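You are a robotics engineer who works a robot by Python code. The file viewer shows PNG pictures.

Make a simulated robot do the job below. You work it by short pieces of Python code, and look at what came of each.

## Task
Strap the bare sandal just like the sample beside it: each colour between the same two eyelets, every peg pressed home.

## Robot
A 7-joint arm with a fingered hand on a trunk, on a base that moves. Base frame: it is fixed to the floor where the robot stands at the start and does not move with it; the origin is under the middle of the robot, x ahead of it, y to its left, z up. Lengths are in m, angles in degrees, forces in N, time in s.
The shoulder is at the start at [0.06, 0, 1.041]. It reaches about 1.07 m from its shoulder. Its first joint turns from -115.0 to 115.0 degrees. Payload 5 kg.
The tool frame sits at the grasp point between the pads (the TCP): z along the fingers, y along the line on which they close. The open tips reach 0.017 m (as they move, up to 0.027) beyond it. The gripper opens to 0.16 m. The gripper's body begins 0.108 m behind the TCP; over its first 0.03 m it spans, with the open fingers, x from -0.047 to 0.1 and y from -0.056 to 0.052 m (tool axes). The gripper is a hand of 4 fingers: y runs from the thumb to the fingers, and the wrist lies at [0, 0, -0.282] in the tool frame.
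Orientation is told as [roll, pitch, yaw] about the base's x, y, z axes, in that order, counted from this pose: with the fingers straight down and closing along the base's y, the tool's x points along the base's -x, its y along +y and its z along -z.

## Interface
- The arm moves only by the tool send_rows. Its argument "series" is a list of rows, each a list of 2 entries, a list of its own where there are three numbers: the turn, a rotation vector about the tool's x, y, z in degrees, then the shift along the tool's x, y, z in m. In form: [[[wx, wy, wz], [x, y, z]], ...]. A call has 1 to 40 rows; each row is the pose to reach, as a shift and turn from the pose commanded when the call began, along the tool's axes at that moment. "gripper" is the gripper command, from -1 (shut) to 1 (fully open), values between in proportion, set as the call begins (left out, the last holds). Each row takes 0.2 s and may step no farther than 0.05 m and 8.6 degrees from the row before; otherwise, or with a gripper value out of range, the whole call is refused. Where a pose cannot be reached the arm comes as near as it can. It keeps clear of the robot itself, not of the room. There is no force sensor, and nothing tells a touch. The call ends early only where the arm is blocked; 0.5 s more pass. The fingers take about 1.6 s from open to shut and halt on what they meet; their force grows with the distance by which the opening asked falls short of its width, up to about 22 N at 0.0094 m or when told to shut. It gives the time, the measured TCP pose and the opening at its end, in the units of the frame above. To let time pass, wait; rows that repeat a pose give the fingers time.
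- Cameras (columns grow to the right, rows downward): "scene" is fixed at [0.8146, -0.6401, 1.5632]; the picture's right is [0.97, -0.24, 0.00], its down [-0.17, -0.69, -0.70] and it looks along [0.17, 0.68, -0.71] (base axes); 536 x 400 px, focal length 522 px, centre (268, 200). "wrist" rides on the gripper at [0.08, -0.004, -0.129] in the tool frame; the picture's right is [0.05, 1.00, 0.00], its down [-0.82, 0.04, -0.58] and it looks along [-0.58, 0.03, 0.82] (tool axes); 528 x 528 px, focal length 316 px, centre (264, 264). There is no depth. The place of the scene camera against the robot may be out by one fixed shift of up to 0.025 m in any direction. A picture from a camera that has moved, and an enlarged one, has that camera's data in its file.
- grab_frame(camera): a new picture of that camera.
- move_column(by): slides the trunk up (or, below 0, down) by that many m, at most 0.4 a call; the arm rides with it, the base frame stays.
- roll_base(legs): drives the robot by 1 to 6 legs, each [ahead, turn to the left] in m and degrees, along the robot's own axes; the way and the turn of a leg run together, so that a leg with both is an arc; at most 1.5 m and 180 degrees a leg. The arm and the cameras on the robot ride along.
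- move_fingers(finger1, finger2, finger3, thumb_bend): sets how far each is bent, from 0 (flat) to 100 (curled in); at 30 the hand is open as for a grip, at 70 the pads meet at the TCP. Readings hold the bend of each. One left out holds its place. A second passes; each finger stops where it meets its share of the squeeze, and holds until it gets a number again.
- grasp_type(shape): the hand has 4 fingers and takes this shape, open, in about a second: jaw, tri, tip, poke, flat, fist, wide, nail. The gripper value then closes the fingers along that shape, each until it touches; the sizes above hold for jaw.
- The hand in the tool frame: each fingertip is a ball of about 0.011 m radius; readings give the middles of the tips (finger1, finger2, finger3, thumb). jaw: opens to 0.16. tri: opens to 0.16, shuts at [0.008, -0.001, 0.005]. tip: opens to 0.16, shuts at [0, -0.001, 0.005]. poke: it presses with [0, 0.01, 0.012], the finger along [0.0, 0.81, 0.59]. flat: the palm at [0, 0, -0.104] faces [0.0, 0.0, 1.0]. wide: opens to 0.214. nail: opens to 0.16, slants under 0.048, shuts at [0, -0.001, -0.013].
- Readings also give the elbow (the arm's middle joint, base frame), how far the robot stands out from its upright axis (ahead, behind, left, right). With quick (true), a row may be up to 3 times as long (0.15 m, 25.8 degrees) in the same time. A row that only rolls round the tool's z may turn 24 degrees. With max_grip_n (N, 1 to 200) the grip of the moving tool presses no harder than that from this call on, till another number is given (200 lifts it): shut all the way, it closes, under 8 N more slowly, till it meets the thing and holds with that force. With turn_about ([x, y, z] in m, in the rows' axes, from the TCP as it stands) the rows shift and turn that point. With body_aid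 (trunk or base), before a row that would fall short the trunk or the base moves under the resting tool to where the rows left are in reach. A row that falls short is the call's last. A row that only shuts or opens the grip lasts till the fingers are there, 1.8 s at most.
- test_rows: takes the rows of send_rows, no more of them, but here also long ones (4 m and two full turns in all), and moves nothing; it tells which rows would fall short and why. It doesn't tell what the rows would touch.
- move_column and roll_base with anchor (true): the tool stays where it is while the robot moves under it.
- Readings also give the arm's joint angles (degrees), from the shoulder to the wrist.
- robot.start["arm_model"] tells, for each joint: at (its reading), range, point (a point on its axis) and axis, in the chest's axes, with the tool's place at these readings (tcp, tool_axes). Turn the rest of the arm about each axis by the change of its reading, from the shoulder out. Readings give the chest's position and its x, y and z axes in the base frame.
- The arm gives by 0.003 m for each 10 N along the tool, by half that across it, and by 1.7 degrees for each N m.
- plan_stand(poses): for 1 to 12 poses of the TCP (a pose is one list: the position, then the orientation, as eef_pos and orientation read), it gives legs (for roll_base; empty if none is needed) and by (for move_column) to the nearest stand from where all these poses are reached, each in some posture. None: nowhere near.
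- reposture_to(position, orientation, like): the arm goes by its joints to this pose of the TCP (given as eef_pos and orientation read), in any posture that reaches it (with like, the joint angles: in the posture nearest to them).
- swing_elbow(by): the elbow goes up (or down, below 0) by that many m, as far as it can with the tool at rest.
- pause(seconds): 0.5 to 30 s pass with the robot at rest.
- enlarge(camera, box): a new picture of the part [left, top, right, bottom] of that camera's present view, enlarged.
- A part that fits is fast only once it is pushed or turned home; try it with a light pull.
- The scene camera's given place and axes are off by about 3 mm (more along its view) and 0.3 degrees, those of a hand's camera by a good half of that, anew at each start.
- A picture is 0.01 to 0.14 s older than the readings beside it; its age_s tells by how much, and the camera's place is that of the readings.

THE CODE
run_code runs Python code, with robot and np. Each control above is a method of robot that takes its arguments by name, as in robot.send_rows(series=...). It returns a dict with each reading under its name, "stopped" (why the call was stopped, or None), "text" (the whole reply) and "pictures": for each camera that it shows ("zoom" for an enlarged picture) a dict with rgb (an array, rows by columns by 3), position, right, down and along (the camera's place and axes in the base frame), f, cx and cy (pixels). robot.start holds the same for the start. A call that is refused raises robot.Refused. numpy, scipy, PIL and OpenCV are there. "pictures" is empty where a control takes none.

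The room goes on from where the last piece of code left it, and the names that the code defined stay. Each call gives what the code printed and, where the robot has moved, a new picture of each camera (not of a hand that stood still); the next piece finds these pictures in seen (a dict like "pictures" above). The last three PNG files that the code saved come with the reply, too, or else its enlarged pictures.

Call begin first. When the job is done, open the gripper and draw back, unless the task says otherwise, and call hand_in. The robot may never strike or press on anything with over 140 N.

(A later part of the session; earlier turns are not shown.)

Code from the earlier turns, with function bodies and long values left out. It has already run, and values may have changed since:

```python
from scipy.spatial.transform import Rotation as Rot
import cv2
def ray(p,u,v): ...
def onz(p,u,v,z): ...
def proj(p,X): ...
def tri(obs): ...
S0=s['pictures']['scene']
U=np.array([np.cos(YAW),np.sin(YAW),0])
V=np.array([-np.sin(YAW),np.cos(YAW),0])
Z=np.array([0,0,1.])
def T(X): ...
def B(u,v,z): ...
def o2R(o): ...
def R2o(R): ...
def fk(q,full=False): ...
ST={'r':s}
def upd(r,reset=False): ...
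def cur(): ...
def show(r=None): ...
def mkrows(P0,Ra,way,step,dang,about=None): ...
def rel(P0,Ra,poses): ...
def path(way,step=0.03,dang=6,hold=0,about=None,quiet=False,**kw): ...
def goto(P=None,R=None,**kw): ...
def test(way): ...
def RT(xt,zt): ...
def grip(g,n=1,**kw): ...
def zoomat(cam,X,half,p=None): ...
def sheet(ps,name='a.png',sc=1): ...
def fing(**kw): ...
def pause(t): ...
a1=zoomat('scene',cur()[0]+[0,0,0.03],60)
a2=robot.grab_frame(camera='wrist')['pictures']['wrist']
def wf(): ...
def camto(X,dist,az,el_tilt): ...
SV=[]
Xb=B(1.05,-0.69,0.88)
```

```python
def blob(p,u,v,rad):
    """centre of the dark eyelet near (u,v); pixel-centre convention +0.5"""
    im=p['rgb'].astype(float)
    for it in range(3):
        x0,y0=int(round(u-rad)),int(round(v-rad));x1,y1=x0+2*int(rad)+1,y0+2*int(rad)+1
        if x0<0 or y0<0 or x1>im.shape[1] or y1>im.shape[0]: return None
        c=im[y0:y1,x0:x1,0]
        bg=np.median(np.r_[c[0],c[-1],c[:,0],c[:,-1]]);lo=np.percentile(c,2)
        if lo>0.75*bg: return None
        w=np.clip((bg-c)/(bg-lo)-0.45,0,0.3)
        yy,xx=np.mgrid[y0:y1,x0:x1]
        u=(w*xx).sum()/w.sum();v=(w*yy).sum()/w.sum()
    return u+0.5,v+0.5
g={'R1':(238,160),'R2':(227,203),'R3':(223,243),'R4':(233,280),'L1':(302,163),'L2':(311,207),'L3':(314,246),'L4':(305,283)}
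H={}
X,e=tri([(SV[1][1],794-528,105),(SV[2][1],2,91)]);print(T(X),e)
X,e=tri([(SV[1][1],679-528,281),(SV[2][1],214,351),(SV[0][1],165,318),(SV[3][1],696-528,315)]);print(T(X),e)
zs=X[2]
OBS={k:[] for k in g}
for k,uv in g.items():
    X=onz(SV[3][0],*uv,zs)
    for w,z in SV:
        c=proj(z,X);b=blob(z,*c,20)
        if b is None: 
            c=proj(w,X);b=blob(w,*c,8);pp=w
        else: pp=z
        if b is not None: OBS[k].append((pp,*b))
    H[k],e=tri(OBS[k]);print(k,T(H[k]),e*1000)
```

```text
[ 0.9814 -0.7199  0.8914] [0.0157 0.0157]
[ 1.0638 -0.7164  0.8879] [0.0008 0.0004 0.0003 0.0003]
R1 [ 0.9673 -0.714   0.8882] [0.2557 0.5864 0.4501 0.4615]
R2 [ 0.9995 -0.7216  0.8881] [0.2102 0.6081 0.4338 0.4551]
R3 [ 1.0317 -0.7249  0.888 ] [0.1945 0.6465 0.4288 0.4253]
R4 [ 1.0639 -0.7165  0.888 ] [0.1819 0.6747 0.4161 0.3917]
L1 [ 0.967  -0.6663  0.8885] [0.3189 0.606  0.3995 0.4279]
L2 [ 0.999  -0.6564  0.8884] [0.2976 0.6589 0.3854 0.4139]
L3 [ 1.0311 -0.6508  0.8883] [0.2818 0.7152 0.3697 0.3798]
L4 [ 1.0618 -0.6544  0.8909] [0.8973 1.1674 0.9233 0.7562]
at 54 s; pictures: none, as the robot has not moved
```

```python
goto(ST['P']+[0,0,0.04])
Xs=B(1.02,-0.55,0.90)
SS=[]
for az,tl,d in [(0,-15,0.29),(0,15,0.34)]:
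    P,R=camto(Xs,d,az,tl);print(T(P));goto(P,R,hold=2)
    w=wf();z=zoomat('wrist',Xs,88,w);SS.append((w,z))
sheet([z for w,z in SS],'a.png')
Xm=B(0.95,-0.38,0.85)
SM=[]
for az,tl,d in [(0,-20,0.30),(-40,10,0.33)]:
    P,R=camto(Xm,d,az,tl);print(T(P));goto(P,R,hold=2)
    w=wf();z=zoomat('wrist',Xm,140,w);zr=zoomat('wrist',B(0.875,-0.45,0.85),44,w);zw=zoomat('wrist',B(0.89,-0.32,0.85),44,w);zb=zoomat('wrist',B(1.01,-0.34,0.85),44,w);SM.append((w,z,zr,zw,zb))
sheet(SM[0][1:],'b.png');sheet(SM[1][1:],'c.png')
```

```text
t 54.9 uvz [ 0.9996 -0.6961  1.0306] ori [-0.2, 15.0, 24.5] gap 0.1601 stop None q [14.9, 49.8, 7.3, 62.0, -39.2, 100.4, -128.5] | cmd-meas [ 0.7976  1.7474 -2.7758] 0.2
[ 0.9635 -0.555   1.0266]
t 56.8 uvz [ 0.9622 -0.5583  1.0263] ori [-0.2, 15.1, 24.5] gap 0.1601 stop None q [6.6, 41.9, 10.8, 77.4, -34.0, 91.4, -112.2] | cmd-meas [1.2884 3.3027 0.2749] 0.22
[ 0.8694 -0.5565  1.0133]
t 58.7 uvz [ 0.8697 -0.555   1.0146] ori [-0.1, -15.0, 24.4] gap 0.1601 stop None q [12.2, 13.0, 14.1, 126.5, -15.7, 30.2, -89.8] | cmd-meas [-0.3751 -1.491  -1.2876] 0.16
[ 0.9021 -0.3853  0.9907]
t 60.7 uvz [ 0.9053 -0.3854  0.9924] ori [-0.2, 19.9, 24.3] gap 0.1601 stop None q [-5.6, 43.9, 16.0, 81.5, -31.3, 89.3, -95.0] | cmd-meas [-3.1603  0.1162 -1.7415] 0.25
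[ 0.844  -0.2992  0.969 ]
t 63.0 uvz [ 0.8442 -0.2992  0.971 ] ori [-0.2, -10.0, -15.5] gap 0.1601 stop None q [-32.8, 28.3, 2.5, 109.2, -29.4, 48.0, -14.8] | cmd-meas [-0.1805  0.0132 -2.0237] 0.2
at 63 s; pictures: scene, wrist, a.png
```

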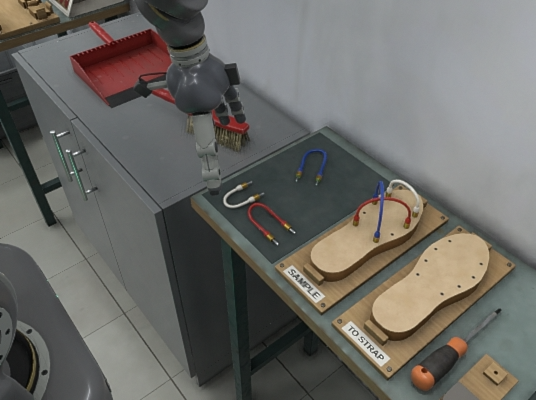

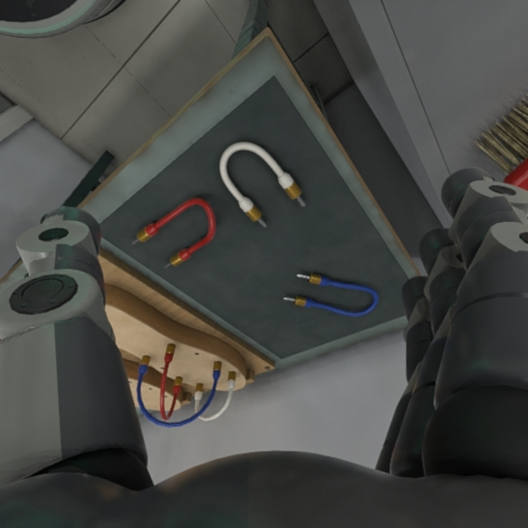

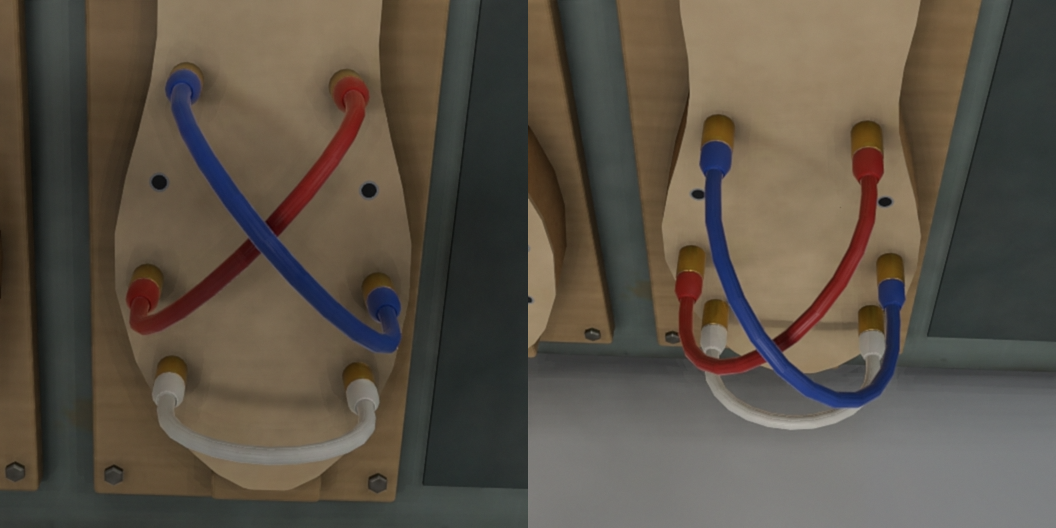

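```python
sheet([SM[0][2],SM[1][2]],'a.png');sheet([SM[0][3],SM[1][3]],'b.png');sheet([SM[0][4],SM[1][4]],'c.png')
```

```text
at 63 s; pictures: a.png, b.png, c.png
```

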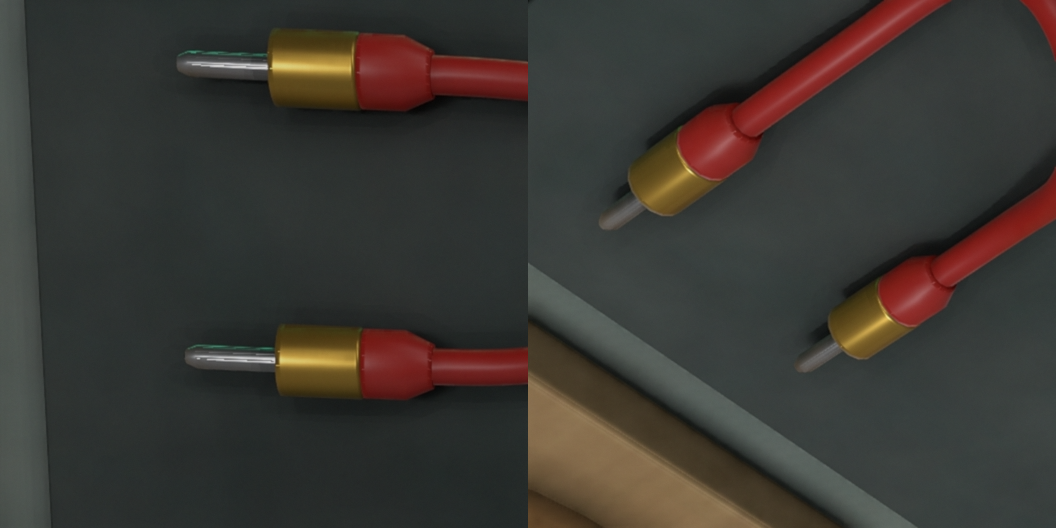

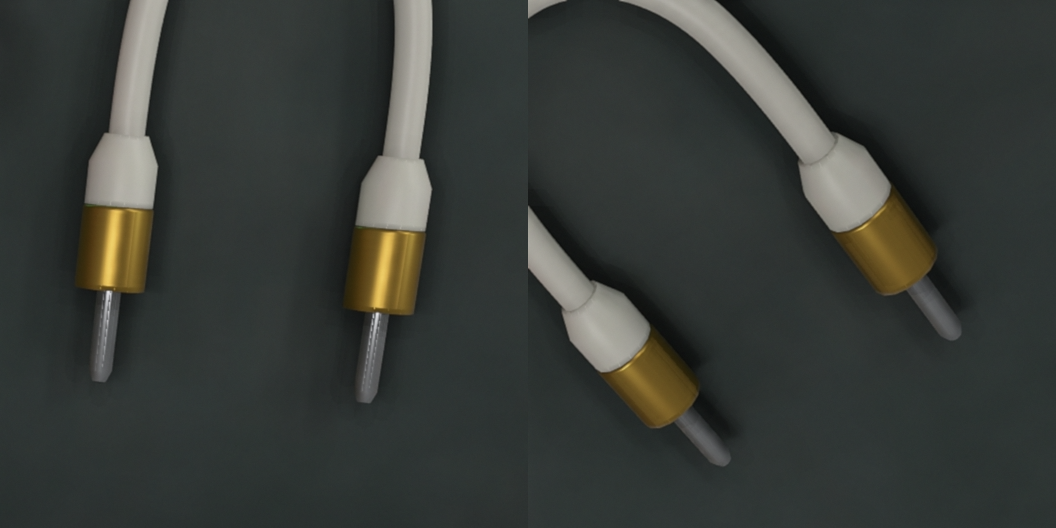

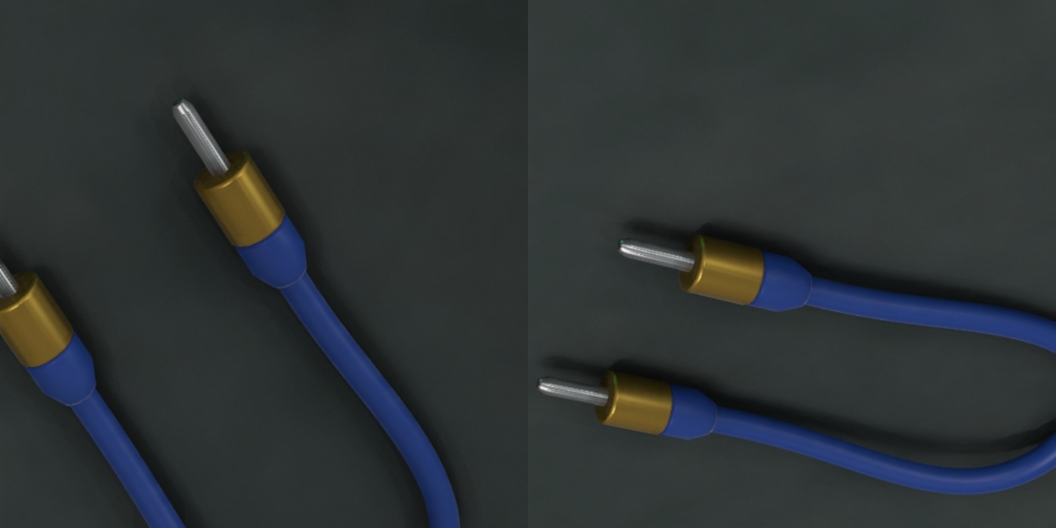

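```python
def t2(name,a,b,pa,pb):
    X,e=tri([(a,*pa),(b,pb[0]-528,pb[1])]);print(name,T(X),e*1000);return X
F={}
a,b=SM[0][2],SM[1][2]
F['r1t']=t2('red1 tip',a,b,(178,64),(602,226));F['r1b']=t2('red1 boot',a,b,(432,75),(745,121))
F['r2t']=t2('red2 tip',a,b,(186,357),(797,369));F['r2b']=t2('red2 boot',a,b,(432,366),(941,271))
a,b=SM[0][3],SM[1][3]
F['w1t']=t2('w1 tip',a,b,(100,381),(726,463));F['w1b']=t2('w1 boot',a,b,(127,135),(578,296))
F['w2t']=t2('w2 tip',a,b,(365,402),(956,338));F['w2b']=t2('w2 boot',a,b,(403,158),(820,149))
a,b=SM[0][4],SM[1][4]
F['b2t']=t2('b2 tip',a,b,(180,102),(621,247));F['b2b']=t2('b2 boot',a,b,(292,281),(808,293))
for k in ['r1','r2','w1','w2','b2']: print(k,np.linalg.norm(F[k+'t']-F[k+'b']),T(F[k+'t']-F[k+'b']))
z=F['r1t'][2];a=SM[0][2]
print('collar dia',np.linalg.norm(onz(a,315,30,z)-onz(a,315,109,z)),'pin',np.linalg.norm(onz(a,230,52,z)-onz(a,230,79,z)),'strap',np.linalg.norm(onz(a,480,57,z)-onz(a,480,98,z)))
print([np.linalg.norm(onz(a,x,70,z)-onz(a,178,70,z)) for x in (269,358,405,432)])
a=SV[3][1];print('hole',np.linalg.norm(onz(a,931-528-8,96,.888)-onz(a,931-528+8,96,.888)))
zs=[zoomat('scene',B(1.015,-0.685,0.888),50),zoomat('scene',B(1.02,-0.55,0.91),50)]
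sheet(zs,'a.png')
for k in H: print(k,proj(zs[0],H[k]))
```

```text
red1 tip [ 0.848  -0.4601  0.8585] [0.3677 0.3677]
red1 boot [ 0.8478 -0.4247  0.8585] [0.274 0.274]
red2 tip [ 0.8878 -0.4597  0.8594] [0.3727 0.3727]
red2 boot [ 0.8876 -0.4245  0.8576] [0.297 0.297]
w1 tip [ 0.9079 -0.3452  0.8591] [0.2205 0.2205]
w1 boot [ 0.8723 -0.3441  0.8584] [0.3673 0.3673]
w2 tip [ 0.9092 -0.3054  0.8594] [0.21 0.21]
w2 boot [ 0.8737 -0.3039  0.8588] [0.2861 0.2861]
b2 tip [ 0.9783 -0.3572  0.8593] [0.1158 0.1158]
b2 boot [ 1.0084 -0.337   0.8593] [0.2108 0.2108]
r1 0.03537356697773473 [ 0.0002 -0.0354 -0.    ]
r2 0.0352755343962658 [ 0.0002 -0.0352  0.0018]
w1 0.0355849534476752 [ 0.0356 -0.001   0.0007]
w2 0.035499672283909496 [ 0.0355 -0.0015  0.0006]
b2 0.036205254450981515 [-0.0301 -0.0202  0.    ]
collar dia 0.010372608858772704 pin 0.003542071152128615 strap 0.0053941996079362444
[np.float64(0.012659473648388805), np.float64(0.02505436066676428), np.float64(0.03160542652446038), np.float64(0.03537051046220915)]
hole 0.00417691838356059
R1 [248.2804 306.1665]
R2 [316.7111 276.345 ]
R3 [374.182  240.1366]
R4 [405.7098 187.1703]
L1 [152.9174 228.4979]
L2 [186.1133 173.8198]
L3 [226.1124 127.7827]
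L4 [281.3032  94.0407]
at 63 s; pictures: a.png
```

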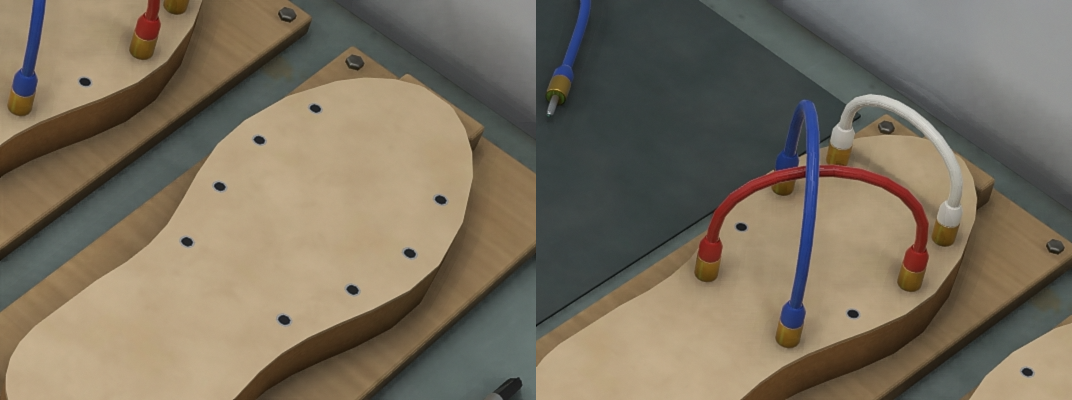

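```python
def RA(az,t):
    """tool with camera side (x) toward table azimuth az; t>0: fingers tilted toward az (camera high); t<0: camera low"""
    a=np.radians(az);h=np.array([np.cos(a),np.sin(a),0]);t=np.radians(t)
    return RT(h*np.cos(t)+Z*np.sin(t),h*np.sin(t)-Z*np.cos(t))
CAMP=np.array([0.08,-0.004,-0.129]);CAMA=np.array([-0.577,0.031,0.816])
def look(X,dist,R): return X-R@CAMA*dist-R@CAMP
Xb=B(1.016,-0.688,0.888)
goto(B(0.86,-0.45,1.06),RA(150,0))
way=[(B(0.92,-0.69,1.06),RA(90,0))]
path(way)
def survey(az,t,d):
    R=RA(az,t);P=look(Xb,d,R);print(az,t,T(P));goto(P,R,hold=3)
    w=wf();z=zoomat('wrist',Xb,88,w);SV.append((w,z));return z
z1=survey(90,20,0.30)
z2=survey(40,35,0.28)
z3=survey(0,30,0.26)
z4=survey(0,60,0.24)
sheet([z1,z2],'a.png');sheet([z3,z4],'b.png')
```

```text
t 64.7 uvz [ 0.8554 -0.4471  1.0571] ori [-0.2, 0.0, -5.4] gap 0.1601 stop None q [-7.7, 16.6, 6.7, 111.2, -19.1, 61.4, -60.8] | cmd-meas [ 4.5848 -2.9097  2.9   ] 0.22
t 67.2 uvz [ 0.9179 -0.6904  1.0612] ori [-0.1, 0.2, -65.5] gap 0.1601 stop None q [4.6, 25.2, -11.7, 98.2, -12.3, 67.4, -37.0] | cmd-meas [ 2.0655  0.4264 -1.2   ] 0.22
90 20 [ 1.0107 -0.6401  1.0287]
t 68.6 uvz [ 1.0126 -0.6405  1.0284] ori [-0.2, 19.9, -65.8] gap 0.1601 stop None q [13.6, 42.0, -3.2, 77.4, -0.1, 80.8, -48.9] | cmd-meas [-1.8705  0.353   0.2585] 0.31
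40 35 [ 1.0205 -0.6781  1.0163]
t 71.1 uvz [ 1.0197 -0.679   1.017 ] ori [0.1, 35.0, -115.5] gap 0.1601 stop None q [19.9, 33.4, -4.6, 100.5, 40.9, 49.8, -26.4] | cmd-meas [ 0.7282  0.8666 -0.7299] 0.1
0 30 [ 1.0351 -0.6839  0.995 ]
t 73.4 uvz [ 1.0353 -0.685   0.996 ] ori [0.1, 30.1, -155.5] gap 0.1601 stop None q [-3.2, 31.8, -20.9, 107.6, 49.6, 23.5, 22.9] | cmd-meas [-0.2849  1.0893 -0.9713] 0.14
0 60 [ 0.9874 -0.6846  0.9721]
t 75.8 uvz [ 0.9879 -0.6853  0.9738] ori [0.2, 60.0, -155.7] gap 0.1601 stop None q [-2.5, 36.7, -23.1, 132.7, 137.4, 61.8, -86.2] | cmd-meas [-0.5174  0.7043 -1.7348] 0.39
at 76 s; pictures: scene, wrist, a.png, b.png
```

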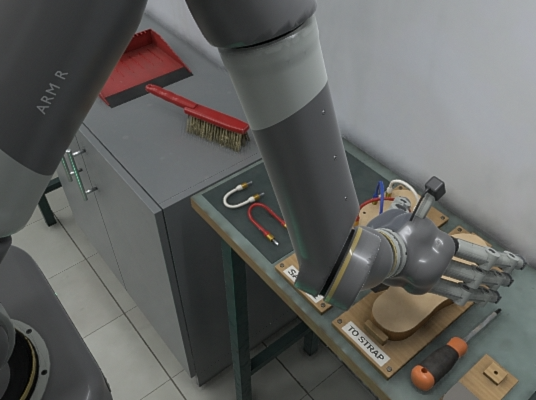

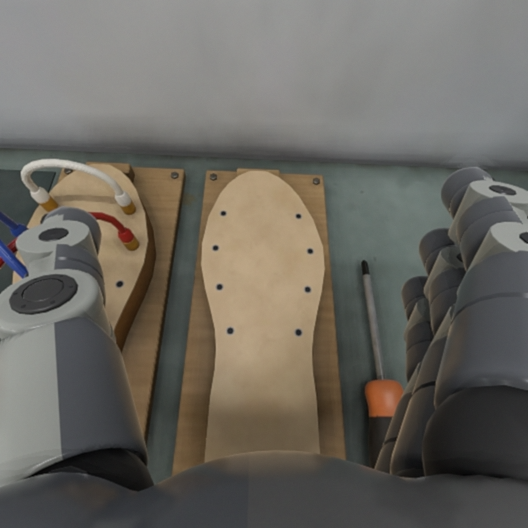

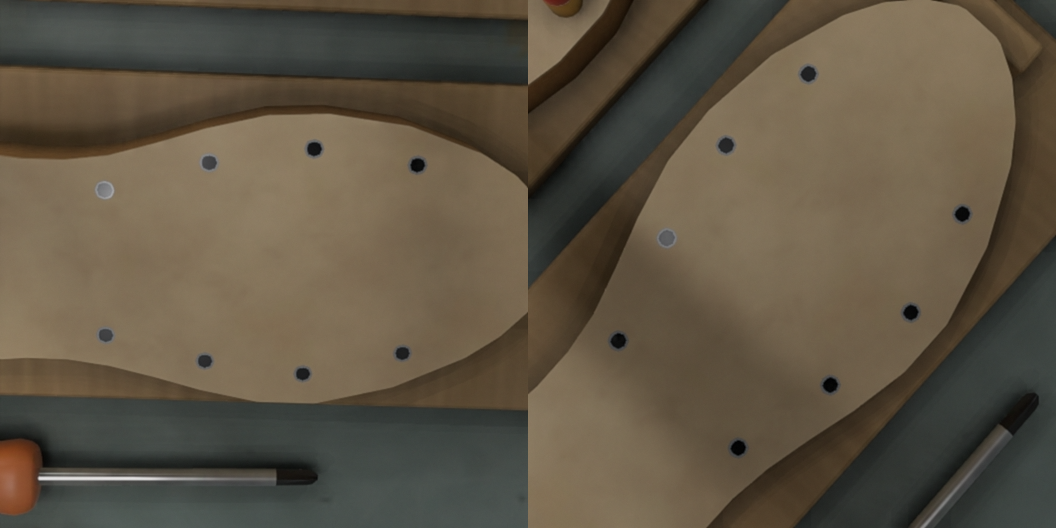

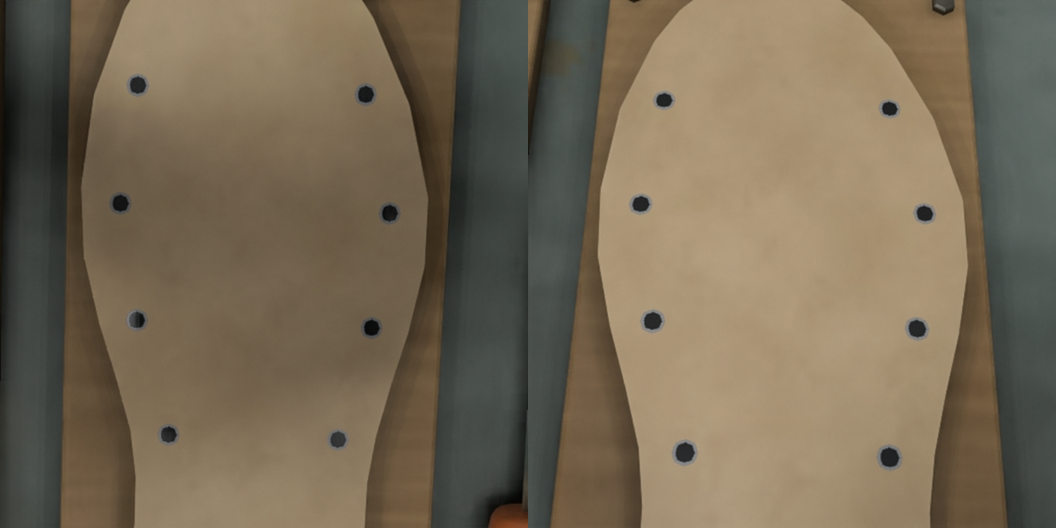

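```python
goto(ST['P']+[0,0,0.05])
from scipy.optimize import least_squares
def blob(p,u,v,rad):
    im=p['rgb'].astype(float);ch=(im[...,0]-im[...,2])/(im.sum(2)+30)
    for it in range(3):
        x0,y0=int(round(u-rad)),int(round(v-rad));x1,y1=x0+2*int(rad)+1,y0+2*int(rad)+1
        if x0<0 or y0<0 or x1>im.shape[1] or y1>im.shape[0]: return None
        c=ch[y0:y1,x0:x1]
        bg=np.median(np.r_[c[0],c[-1],c[:,0],c[:,-1]])
        m=(c<bg*0.4).astype(np.uint8)
        n,lab,st,cen=cv2.connectedComponentsWithStats(m)
        if n<2: return None
        d=[np.hypot(cen[i][0]+x0-u,cen[i][1]+y0-v) if st[i,4]>6 else 1e9 for i in range(1,n)]
        i=1+int(np.argmin(d))
        if d[i-1]>1e8: return None
        mm=cv2.dilate((lab==i).astype(np.uint8),np.ones((3,3)))
        w=np.clip((bg*0.7-c)/(bg*0.5),0,1)*mm
        yy,xx=np.mgrid[y0:y1,x0:x1]
        u=(w*xx).sum()/w.sum();v=(w*yy).sum()/w.sum()
    return u+0.5,v+0.5
keys=list(H)
H['L4']=B(1.063,-0.6545,0.888)
obs=[]
for i,(w,z) in enumerate(SV):
    for j,k in enumerate(keys):
        b=blob(z,*proj(z,H[k]),20);pp=z
        if b is None: b=blob(w,*proj(w,H[k]),7);pp=w
        if b is not None: obs.append((i,j,pp,np.array(b)))
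zsc=zs[0]
sob=[np.array(blob(zsc,*(proj(zsc,H[k])+[35,13]),14)) for k in keys]
def camM(p): return np.stack([p['right'],p['down'],p['along']],1)
def corr(p,d):
    M=camM(p);M2=M@Rot.from_rotvec(d[3:]).as_matrix()
    q=dict(p);q['position']=p['position']+M@d[:3];q['right'],q['down'],q['along']=M2.T;return q
nv=len(SV)
def res(x):
    dw=x[:6];Hs=x[6:30].reshape(8,3);dp=x[30:].reshape(nv,6);out=[]
    for i,j,pp,b in obs:
        out+=list((proj(corr(pp,dw+dp[i]),Hs[j])-b)/(0.4 if pp['f']>400 else 0.3))
    out+=list(dw[:3]/0.002)+list(dw[3:]/0.003)+list((dp[:,:3]/0.0002).ravel())+list((dp[:,3:]/0.0006).ravel())
    return np.array(out)
x0=np.r_[np.zeros(6),np.array([H[k] for k in keys]).ravel(),np.zeros(6*nv)]
sol=least_squares(res,x0,x_scale=0.001,loss='soft_l1')
x=sol.x;print('rms',np.sqrt(np.mean(sol.fun[:2*len(obs)]**2)),len(obs))
sd=np.sqrt(np.diag(np.linalg.inv(sol.jac.T@sol.jac)))
DW=x[:6];print('DW mm',DW[:3]*1000,'deg',np.degrees(DW[3:]),'sd',sd[:3]*1000,np.degrees(sd[3:6]))
for j,k in enumerate(keys): H[k]=x[6+3*j:9+3*j];print(k,T(H[k]),sd[6+3*j:9+3*j]*1000)
print(x[30:].reshape(nv,6)*1000)
```

```text
t 76.7 uvz [ 0.986  -0.6853  1.0236] ori [0.2, 59.9, -155.7] gap 0.1601 stop None q [-3.4, 28.1, -24.5, 133.9, 135.6, 53.5, -81.2] | cmd-meas [ 1.3613  0.7273 -1.5348] 0.4
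rms 0.3510610634151237 64
DW mm [ 1.1766  0.3423 -0.3668] deg [ 0.0608  0.002  -0.043 ] sd [0.3248 0.4287 1.5303] [0.0799 0.0704 0.1431]
R1 [ 0.967  -0.713   0.8889] [0.3466 0.3479 0.5899]
R2 [ 0.9991 -0.7206  0.889 ] [0.2173 0.2983 0.5673]
R3 [ 1.0312 -0.7238  0.889 ] [0.2193 0.2525 0.5673]
R4 [ 1.0631 -0.7154  0.889 ] [0.3115 0.2028 0.5717]
L1 [ 0.9667 -0.6655  0.889 ] [0.4238 0.223  0.5924]
L2 [ 0.9986 -0.6556  0.8891] [0.2912 0.2068 0.5721]
L3 [ 1.0306 -0.65    0.889 ] [0.1937 0.2595 0.5721]
L4 [ 1.0627 -0.6536  0.889 ] [0.2148 0.3086 0.5757]
[[-0.095   0.1313  0.1367 -0.2558 -0.3299  0.3809]
 [ 0.1191 -0.0218  0.4206  0.0688  0.3762 -0.2873]
 [-0.8033 -0.0528 -0.1795  0.0235 -0.7155 -0.0372]
 [ 0.0077  0.0321  0.332  -0.0663 -0.0511  0.2351]
 [ 0.0687 -0.075   0.2853  0.2706  0.1932  0.0753]
 [-0.1556 -0.8119 -0.4894  0.8771 -0.3502 -0.1298]
 [ 0.3542  0.0242 -0.9549 -0.088   0.6308 -0.3356]
 [ 0.0671  0.362  -0.1455 -0.55    0.173   0.0722]]
at 77 s; pictures: scene, wrist
```

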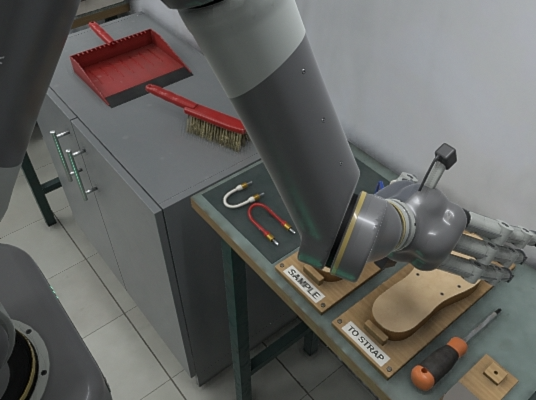

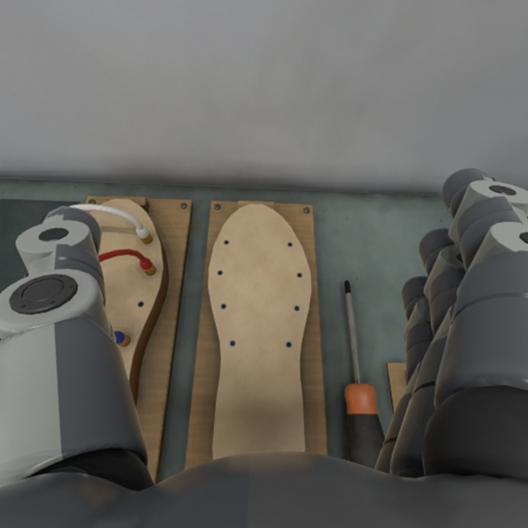

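```python
def cw(p): return corr(p,DW)
def t2(name,a,b,pa,pb):
    X,e=tri([(cw(a),*pa),(cw(b),pb[0]-528,pb[1])]);print(name,T(X),e*1000);return X
a,b=SM[0][2],SM[1][2]
F['r1t']=t2('red1 tip',a,b,(178,64),(602,226));F['r1b']=t2('red1 boot',a,b,(432,75),(745,121))
F['r2t']=t2('red2 tip',a,b,(186,357),(797,369));F['r2b']=t2('red2 boot',a,b,(432,366),(941,271))
a,b=SM[0][3],SM[1][3]
F['w1t']=t2('w1 tip',a,b,(100,381),(726,463));F['w1b']=t2('w1 boot',a,b,(127,135),(578,296))
F['w2t']=t2('w2 tip',a,b,(365,402),(956,338));F['w2b']=t2('w2 boot',a,b,(403,158),(820,149))
a,b=SM[0][4],SM[1][4]
F['b2t']=t2('b2 tip',a,b,(180,102),(621,247));F['b2b']=t2('b2 boot',a,b,(292,281),(808,293))
a,b=SS[0][1],SS[1][1]
F['sR2']=t2('sR2',a,b,(159,182),(698,194));F['sL2']=t2('sL2',a,b,(369,190),(885,202))
w=cw(SV[-1][0]);print('wall/table edge',T(onz(w,264,155,0.852)),T(onz(w,264,150,0.852)))
def fitscene(pairs):
    def res(d): return np.r_[np.concatenate([(proj(corr(p,d),X)-uv)/1.0 for p,X,uv in pairs]),d[:3]/0.02,d[3:]/0.005]
    so=least_squares(res,np.zeros(6),x_scale=0.001);print(so.x,so.fun[:-6].reshape(-1,2).round(1).tolist());return so.x
pairs=[(zsc,H[k],sob[j]) for j,k in enumerate(keys)]+[(zs[1],F['sR2'],np.array([853-536,314])),(zs[1],F['sL2'],np.array([741-536,227]))]
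DS=fitscene(pairs)
def cs(p): return corr(p,DS)
zm=robot.enlarge(camera='scene',box=[200,135,360,255])['pictures']['zoom']
for k in F: print(k,proj(cs(zm),F[k]))
```

```text
red1 tip [ 0.8482 -0.4587  0.8593] [0.1041 0.1041]
red1 boot [ 0.848  -0.4234  0.8593] [0.0146 0.0146]
red2 tip [ 0.888  -0.4584  0.8602] [0.1223 0.1223]
red2 boot [ 0.8877 -0.4232  0.8584] [0.0524 0.0524]
w1 tip [ 0.9079 -0.344   0.86  ] [0.0031 0.0031]
w1 boot [ 0.8724 -0.3429  0.8593] [0.1313 0.1313]
w2 tip [ 0.9091 -0.3042  0.8603] [0.004 0.004]
w2 boot [ 0.8737 -0.3028  0.8598] [0.0605 0.0605]
b2 tip [ 0.9782 -0.3559  0.8599] [0.0654 0.0654]
b2 boot [ 1.0082 -0.3358  0.8599] [0.0518 0.0518]
sR2 [ 0.9985 -0.5826  0.8881] [0.2451 0.2451]
sL2 [ 0.998  -0.5174  0.8883] [0.2139 0.2139]
wall/table edge [ 1.1636 -0.6864  0.852 ] [ 1.1706 -0.6863  0.852 ]
[-0.0116 -0.0048  0.0041  0.0007 -0.0019 -0.0002] [[-0.0, -0.0], [-0.1, -0.1], [-0.2, -0.1], [-0.2, -0.0], [0.4, 0.2], [0.3, 0.1], [0.3, 0.1], [0.2, 0.1], [-0.5, -0.0], [-0.1, -0.2]]
r1t [260.2565 362.8762]
r1b [218.268  323.2188]
r2t [317.5468 325.6867]
r2b [275.1685 289.9527]
w1t [214.5824 192.102 ]
w1b [164.3022 219.2996]
w2t [174.5341 153.6907]
w2b [124.4938 179.1307]
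b2t [320.9009 151.1078]
b2b [336.8782 111.9896]
sR2 [641.7635 331.6746]
sL2 [548.7722 259.0363]
at 77 s; pictures: 100_zoom.png
```

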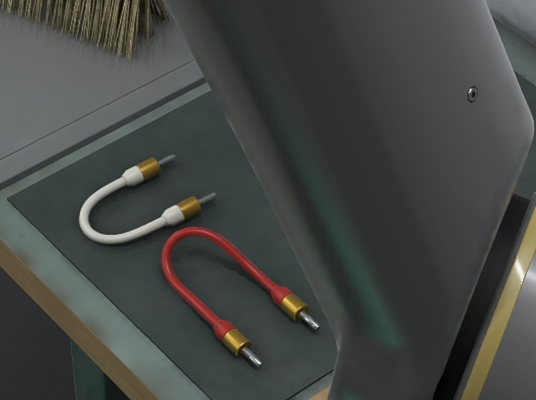

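```python
path([(B(0.99,-0.685,1.06),RA(0,35)),(B(0.97,-0.66,1.06),RA(45,30)),(B(0.93,-0.55,1.06),RA(90,10))])
upd(robot.grasp_type(shape='tip'));grip(-0.8,n=8)
path([(B(0.89,-0.38,1.03),RA(150,-10)),(B(0.875,-0.303,0.93),RA(177.7,-30))],hold=3)
grip(-0.81,n=3)
def tipsW(r=None):
    r=r or ST['r'];P=np.array(r['eef_pos']);R=o2R(r['orientation'])
    return np.array([P+R@np.array(t) for t in r['fingertips']])
print([T(t) for t in tipsW()])
w=wf();z=zoomat('wrist',cur()[0]-[0,0,0.03],110,w);zc=zoomat('scene',cur()[0]-[0,0,0.02],50,cs(S0));sheet([z,zc])
```

```text
t 81.9 uvz [ 0.9311 -0.5521  1.0611] ori [0.0, 9.7, -65.8] gap 0.1601 stop None q [-1.0, 24.9, -6.4, 99.0, -3.9, 67.9, -31.4] | cmd-meas [-1.0715  2.1214 -1.1   ] 0.42
grip -0.8 gap 0.0175 bend [2.0, 66.0, 2.0, 65.0] tips [[0.0298, 0.1245, -0.0151], [-0.0003, 0.0189, 0.0059], [-0.0303, 0.1249, -0.0149], [0.0007, -0.0215, 0.0041]] None
t 91.2 uvz [ 0.8729 -0.3038  0.9305] ori [-0.1, -29.6, 22.0] gap 0.0175 stop None q [-57.0, 31.1, -22.5, 124.2, -65.7, 10.6, 10.8] | cmd-meas [ 2.1064  0.8405 -0.5   ] 0.48
grip -0.81 gap 0.0154 bend [2.0, 66.0, 1.0, 66.0] tips [[0.0298, 0.1245, -0.0151], [0.0, 0.0176, 0.0055], [-0.0303, 0.1249, -0.0149], [0.0007, -0.0215, 0.0041]] None
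[array([ 0.8453, -0.1781,  0.9285]), array([ 0.8766, -0.2865,  0.9256]), array([ 0.8975, -0.1799,  0.9582]), array([ 0.8735, -0.3255,  0.9265])]
Traceback (most recent call last):
  File "code17", line 10, in <module>
    w=wf();z=zoomat('wrist',cur()[0]-[0,0,0.03],110,w);zc=zoomat('scene',cur()[0]-[0,0,0.02],50,cs(S0));sheet([z,zc])
                            ~~~^^
  File "code4", line 9, in cur
    def cur(): r=ST['r'];return np.array(r['eef_pos']),o2R(r['orientation'])
                                         ~^^^^^^^^^^^
KeyError: 'eef_pos'
at 92 s; pictures: scene, wrist
```

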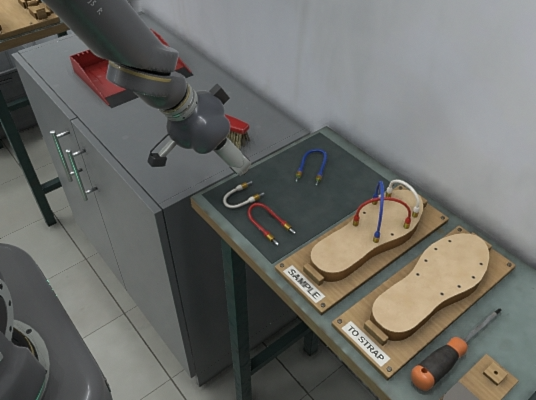

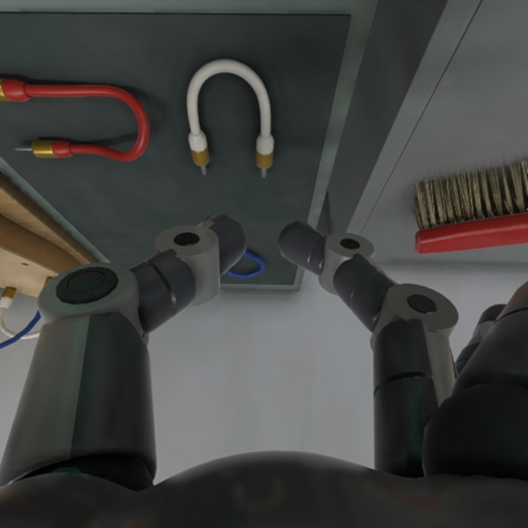

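```python
def wf(): return robot.grab_frame(camera='wrist')['pictures']['wrist']
def still():
    r=robot.pause(seconds=0.5);ST['r']=r;return r
still()
def zw(X,half,w=None):
    w=w or wf();c=proj(cw(w),X)
    cx=min(max(c[0],half),528-half);cy=min(max(c[1],half),528-half)
    return cw(robot.enlarge(camera='wrist',box=[int(round(cx-half)),int(round(cy-half)),int(round(cx-half))+2*half,int(round(cy-half))+2*half])['pictures']['zoom'])
def zs_(X,half=34): return cs(zoomat('scene',X,half,cs(S0)))
def pinchpt(r=None):
    t=tipsW(r);return (t[1]+t[3])/2
def both(X=None,hw=66,hs=34,name='a.png'):
    X=pinchpt() if X is None else X
    a=zw(X,hw);b=zs_(X,hs);sheet([a,b],name);return a,b
def servo(P,R=None,tol=0.0006,n=3,**kw):
    """reach measured pose P,R by correcting the command"""
    Rt=ST['R'] if R is None else R
    for i in range(n):
        Pm,Rm=cur();e=np.array(P)-Pm;er=Rot.from_matrix(Rt@Rm.T)
        if np.linalg.norm(e)<tol and (R is None or np.degrees(er.magnitude())<0.4): break
        goto(ST['P']+e,ST['R'] if R is None else er.as_matrix()@ST['R'],hold=2,quiet=True,**kw)
    show()
Rp=RA(177.7,-30)
ax=F['w2t']-F['w2b'];ax[2]=0;ax/=np.linalg.norm(ax)
G=F['w2t']-ax*0.0258;G[2]=0.866
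Pp=G-Rp@np.array([0,-0.003,0.0045]);print(T(Pp))
goto(Pp+[0,0,0.02],Rp,step=0.015,hold=2);servo(Pp+[0,0,0.02],Rp)
both(G,name='a.png')
servo(Pp+[0,0,0.006],Rp,step=0.005);print([T(t) for t in tipsW()])
both(G,name='b.png')
```

```text
[ 0.8812 -0.3001  0.8699]
t 93.8 uvz [ 0.88   -0.3003  0.8896] ori [-0.1, -29.6, 21.8] gap 0.0147 stop None q [-64.3, 40.0, -31.1, 122.1, -65.9, 1.9, 20.4] | cmd-meas [1.1868 0.1769 0.2971] 0.61
t 96.2 uvz [ 0.8812 -0.2985  0.8881] ori [-0.1, -29.7, 22.3] gap 0.0147 stop None q [-64.7, 40.5, -31.6, 121.9, -66.6, 1.2, 21.4] | cmd-meas [ 0.0373 -0.2232  0.6885] 0.2
t 98.6 uvz [ 0.8803 -0.3007  0.8742] ori [0.0, -29.6, 22.4] gap 0.0147 stop None q [-68.4, 44.4, -36.2, 121.8, -63.8, -3.7, 23.7] | cmd-meas [ 0.2781 -0.7073  0.4798] 0.35
[array([ 0.8515, -0.1751,  0.8726]), array([ 0.8836, -0.2832,  0.8694]), array([ 0.9039, -0.1778,  0.9013]), array([ 0.8809, -0.3222,  0.8703])]
at 99 s; pictures: scene, wrist, a.png, b.png
```

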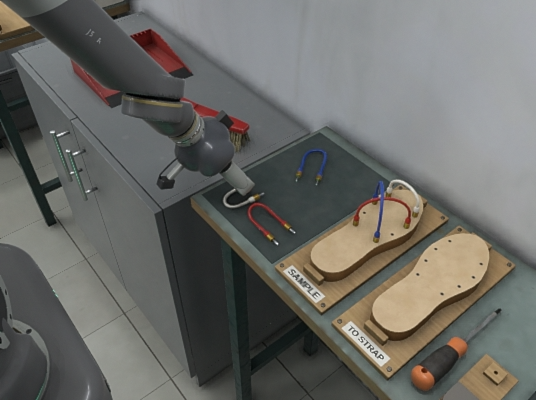

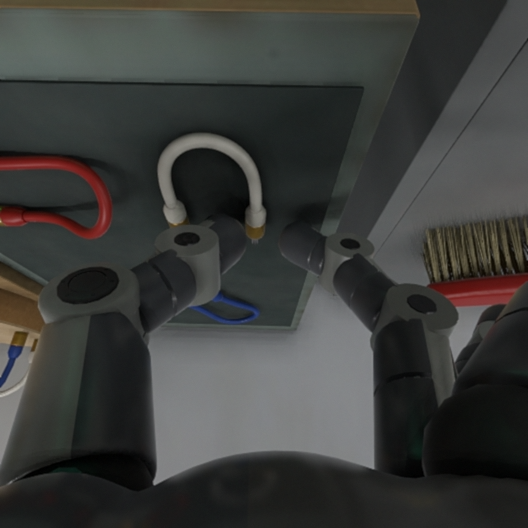

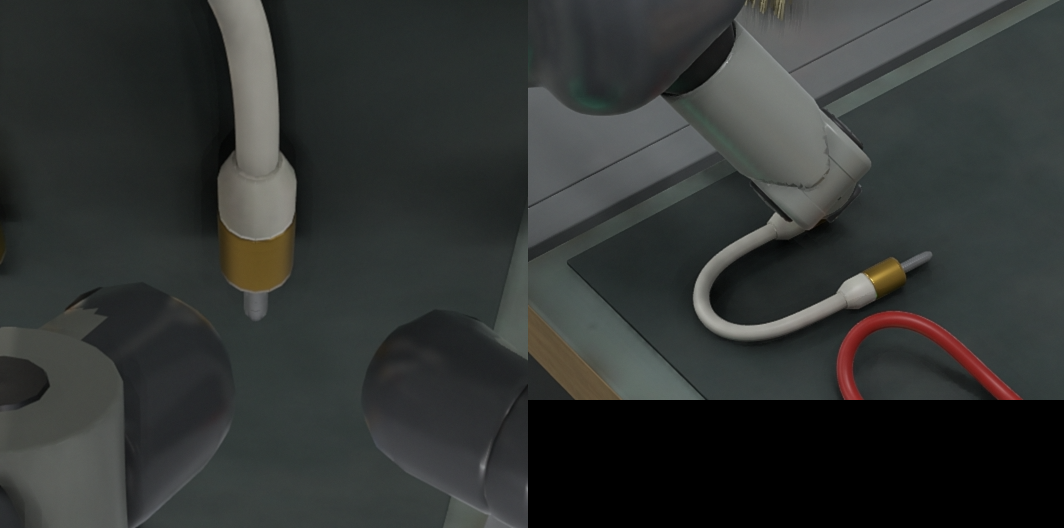

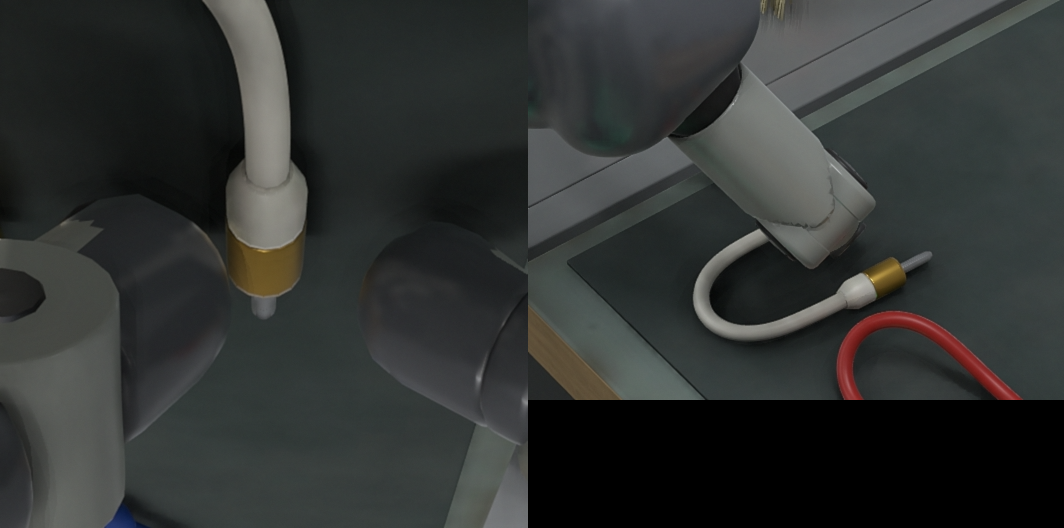

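```python
goto(ST['P']-V*0.003+U*0.0005,hold=2)
for i in range(6):
    goto(ST['P']-Z*0.001,hold=2,quiet=True);r=ST['r']
    print(T(ST['P']),T(r['eef_pos']),r['orientation'],(np.array(r['fingertips'])[[1,3]]*1000).round(1).tolist())
both(G,name='b.png')
```

```text
t 99.7 uvz [ 0.8822 -0.3036  0.8753] ori [0.0, -29.6, 22.4] gap 0.0147 stop None q [-68.5, 44.5, -36.7, 122.0, -63.5, -4.2, 23.6] | cmd-meas [-1.2053 -0.8253 -0.6202] 0.35
[ 0.881  -0.3044  0.8737] [ 0.8824 -0.3035  0.8754] [0.0, -29.6, 22.3] [[0.0, 17.6, 5.5], [0.7, -21.5, 4.1]]
[ 0.881  -0.3044  0.8727] [ 0.8814 -0.3052  0.8741] [0.0, -29.6, 22.4] [[0.0, 17.6, 5.5], [0.7, -21.5, 4.1]]
[ 0.881  -0.3044  0.8717] [ 0.8801 -0.3044  0.872 ] [0.0, -29.6, 22.4] [[0.0, 17.6, 5.5], [0.7, -21.5, 4.1]]
[ 0.881  -0.3044  0.8707] [ 0.8798 -0.3041  0.8719] [-0.2, -29.8, 22.5] [[0.0, 17.6, 5.5], [0.1, -19.7, 3.7]]
[ 0.881  -0.3044  0.8697] [ 0.8813 -0.306   0.8725] [-0.5, -29.9, 22.5] [[0.0, 17.6, 5.5], [0.1, -19.7, 3.7]]
[ 0.881  -0.3044  0.8687] [ 0.8814 -0.3057  0.8724] [-0.3, -29.8, 22.4] [[0.0, 17.6, 5.5], [0.1, -19.7, 3.7]]
at 104 s; pictures: scene, wrist, b.png
```

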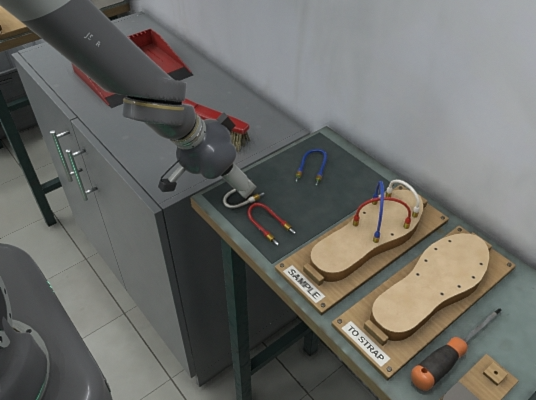

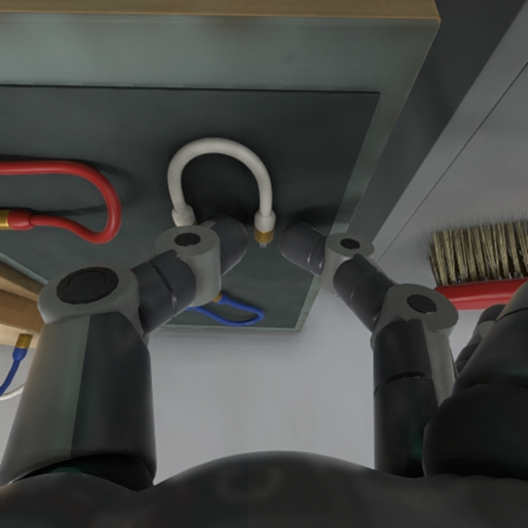

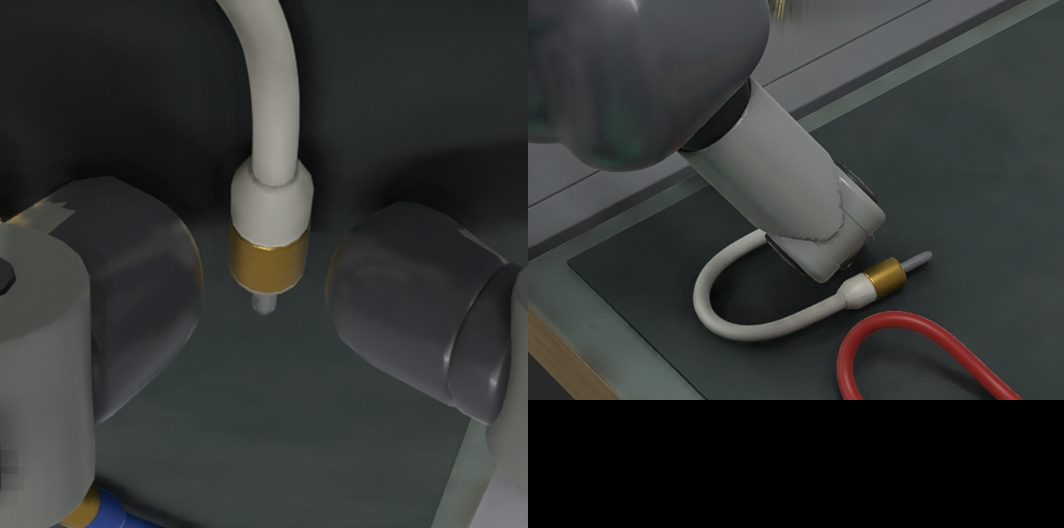

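```python
goto(ST['P']+Z*0.002-U*0.001,hold=2)
grip(-1,n=8,max_grip_n=7);show()
both(G,name='a.png')
```

```text
t 105.1 uvz [ 0.8801 -0.3056  0.8722] ori [-0.2, -29.8, 22.4] gap 0.0142 stop None q [-69.6, 45.3, -37.8, 122.2, -62.4, -5.2, 23.6] | cmd-meas [-0.0847  1.1754 -1.5202] 0.37
grip -1 gap 0.0 bend [18.0, 71.0, 18.0, 70.0] tips [[0.0303, 0.106, -0.0008], [0.0002, 0.0075, 0.0042], [-0.031, 0.1068, -0.0012], [-0.0002, -0.0101, 0.0029]] None
t 107.3 uvz [ 0.8797 -0.3053  0.8725] ori [-0.1, -29.8, 22.3] gap 0.0 stop None q [-69.6, 45.3, -37.8, 122.2, -62.3, -5.3, 23.7] | cmd-meas [ 0.3288  0.8771 -1.8202] 0.32
at 107 s; pictures: scene, wrist, a.png
```

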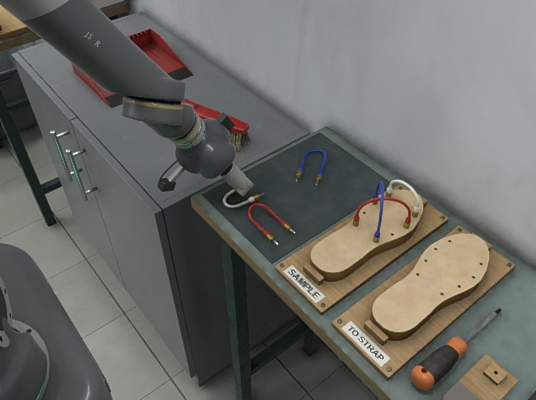

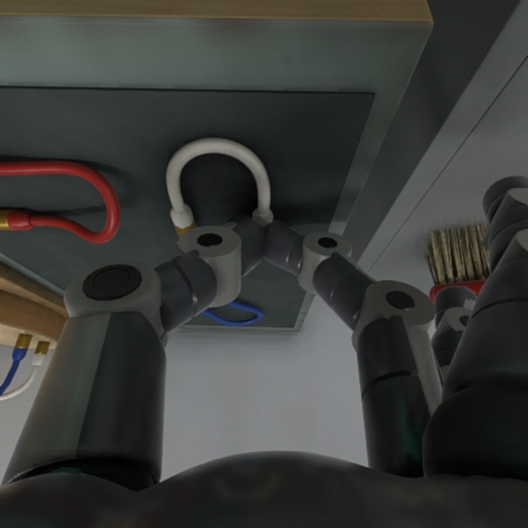

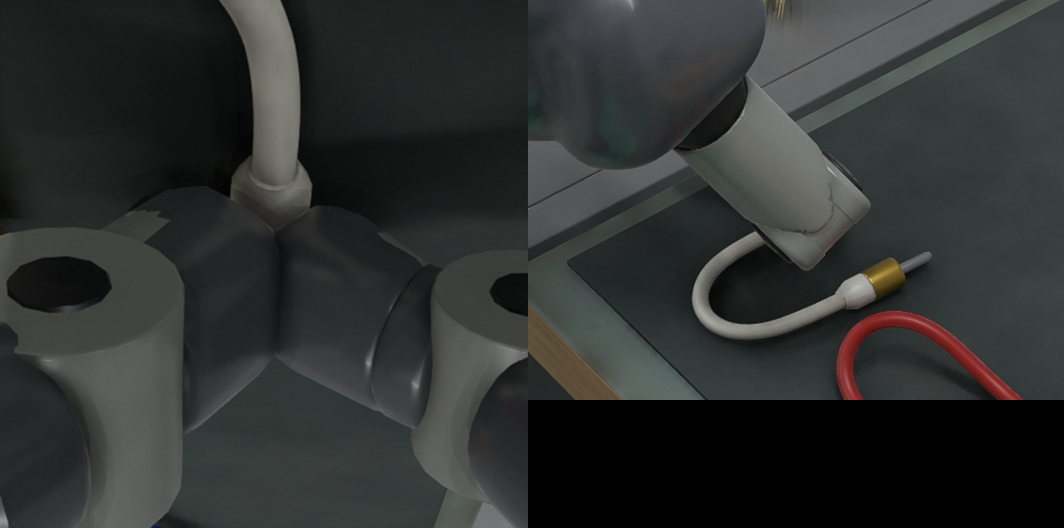

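```python
goto(ST['P']+Z*0.014,step=0.004,hold=2);r=ST['r'];print(r['fingertips'])
both(G,name='a.png')
```

```text
t 108.7 uvz [ 0.8802 -0.3041  0.8833] ori [-0.1, -29.8, 22.3] gap 0.0 stop None q [-66.7, 42.0, -34.6, 122.4, -65.3, -1.8, 22.4] | cmd-meas [-0.2103 -0.3059  1.3798] 0.32
[[0.0297, 0.0946, 0.004], [0.0006, 0.006, 0.0051], [-0.0298, 0.0948, 0.0041], [0.0003, -0.0092, 0.0029]]
at 110 s; pictures: scene, wrist, a.png
```

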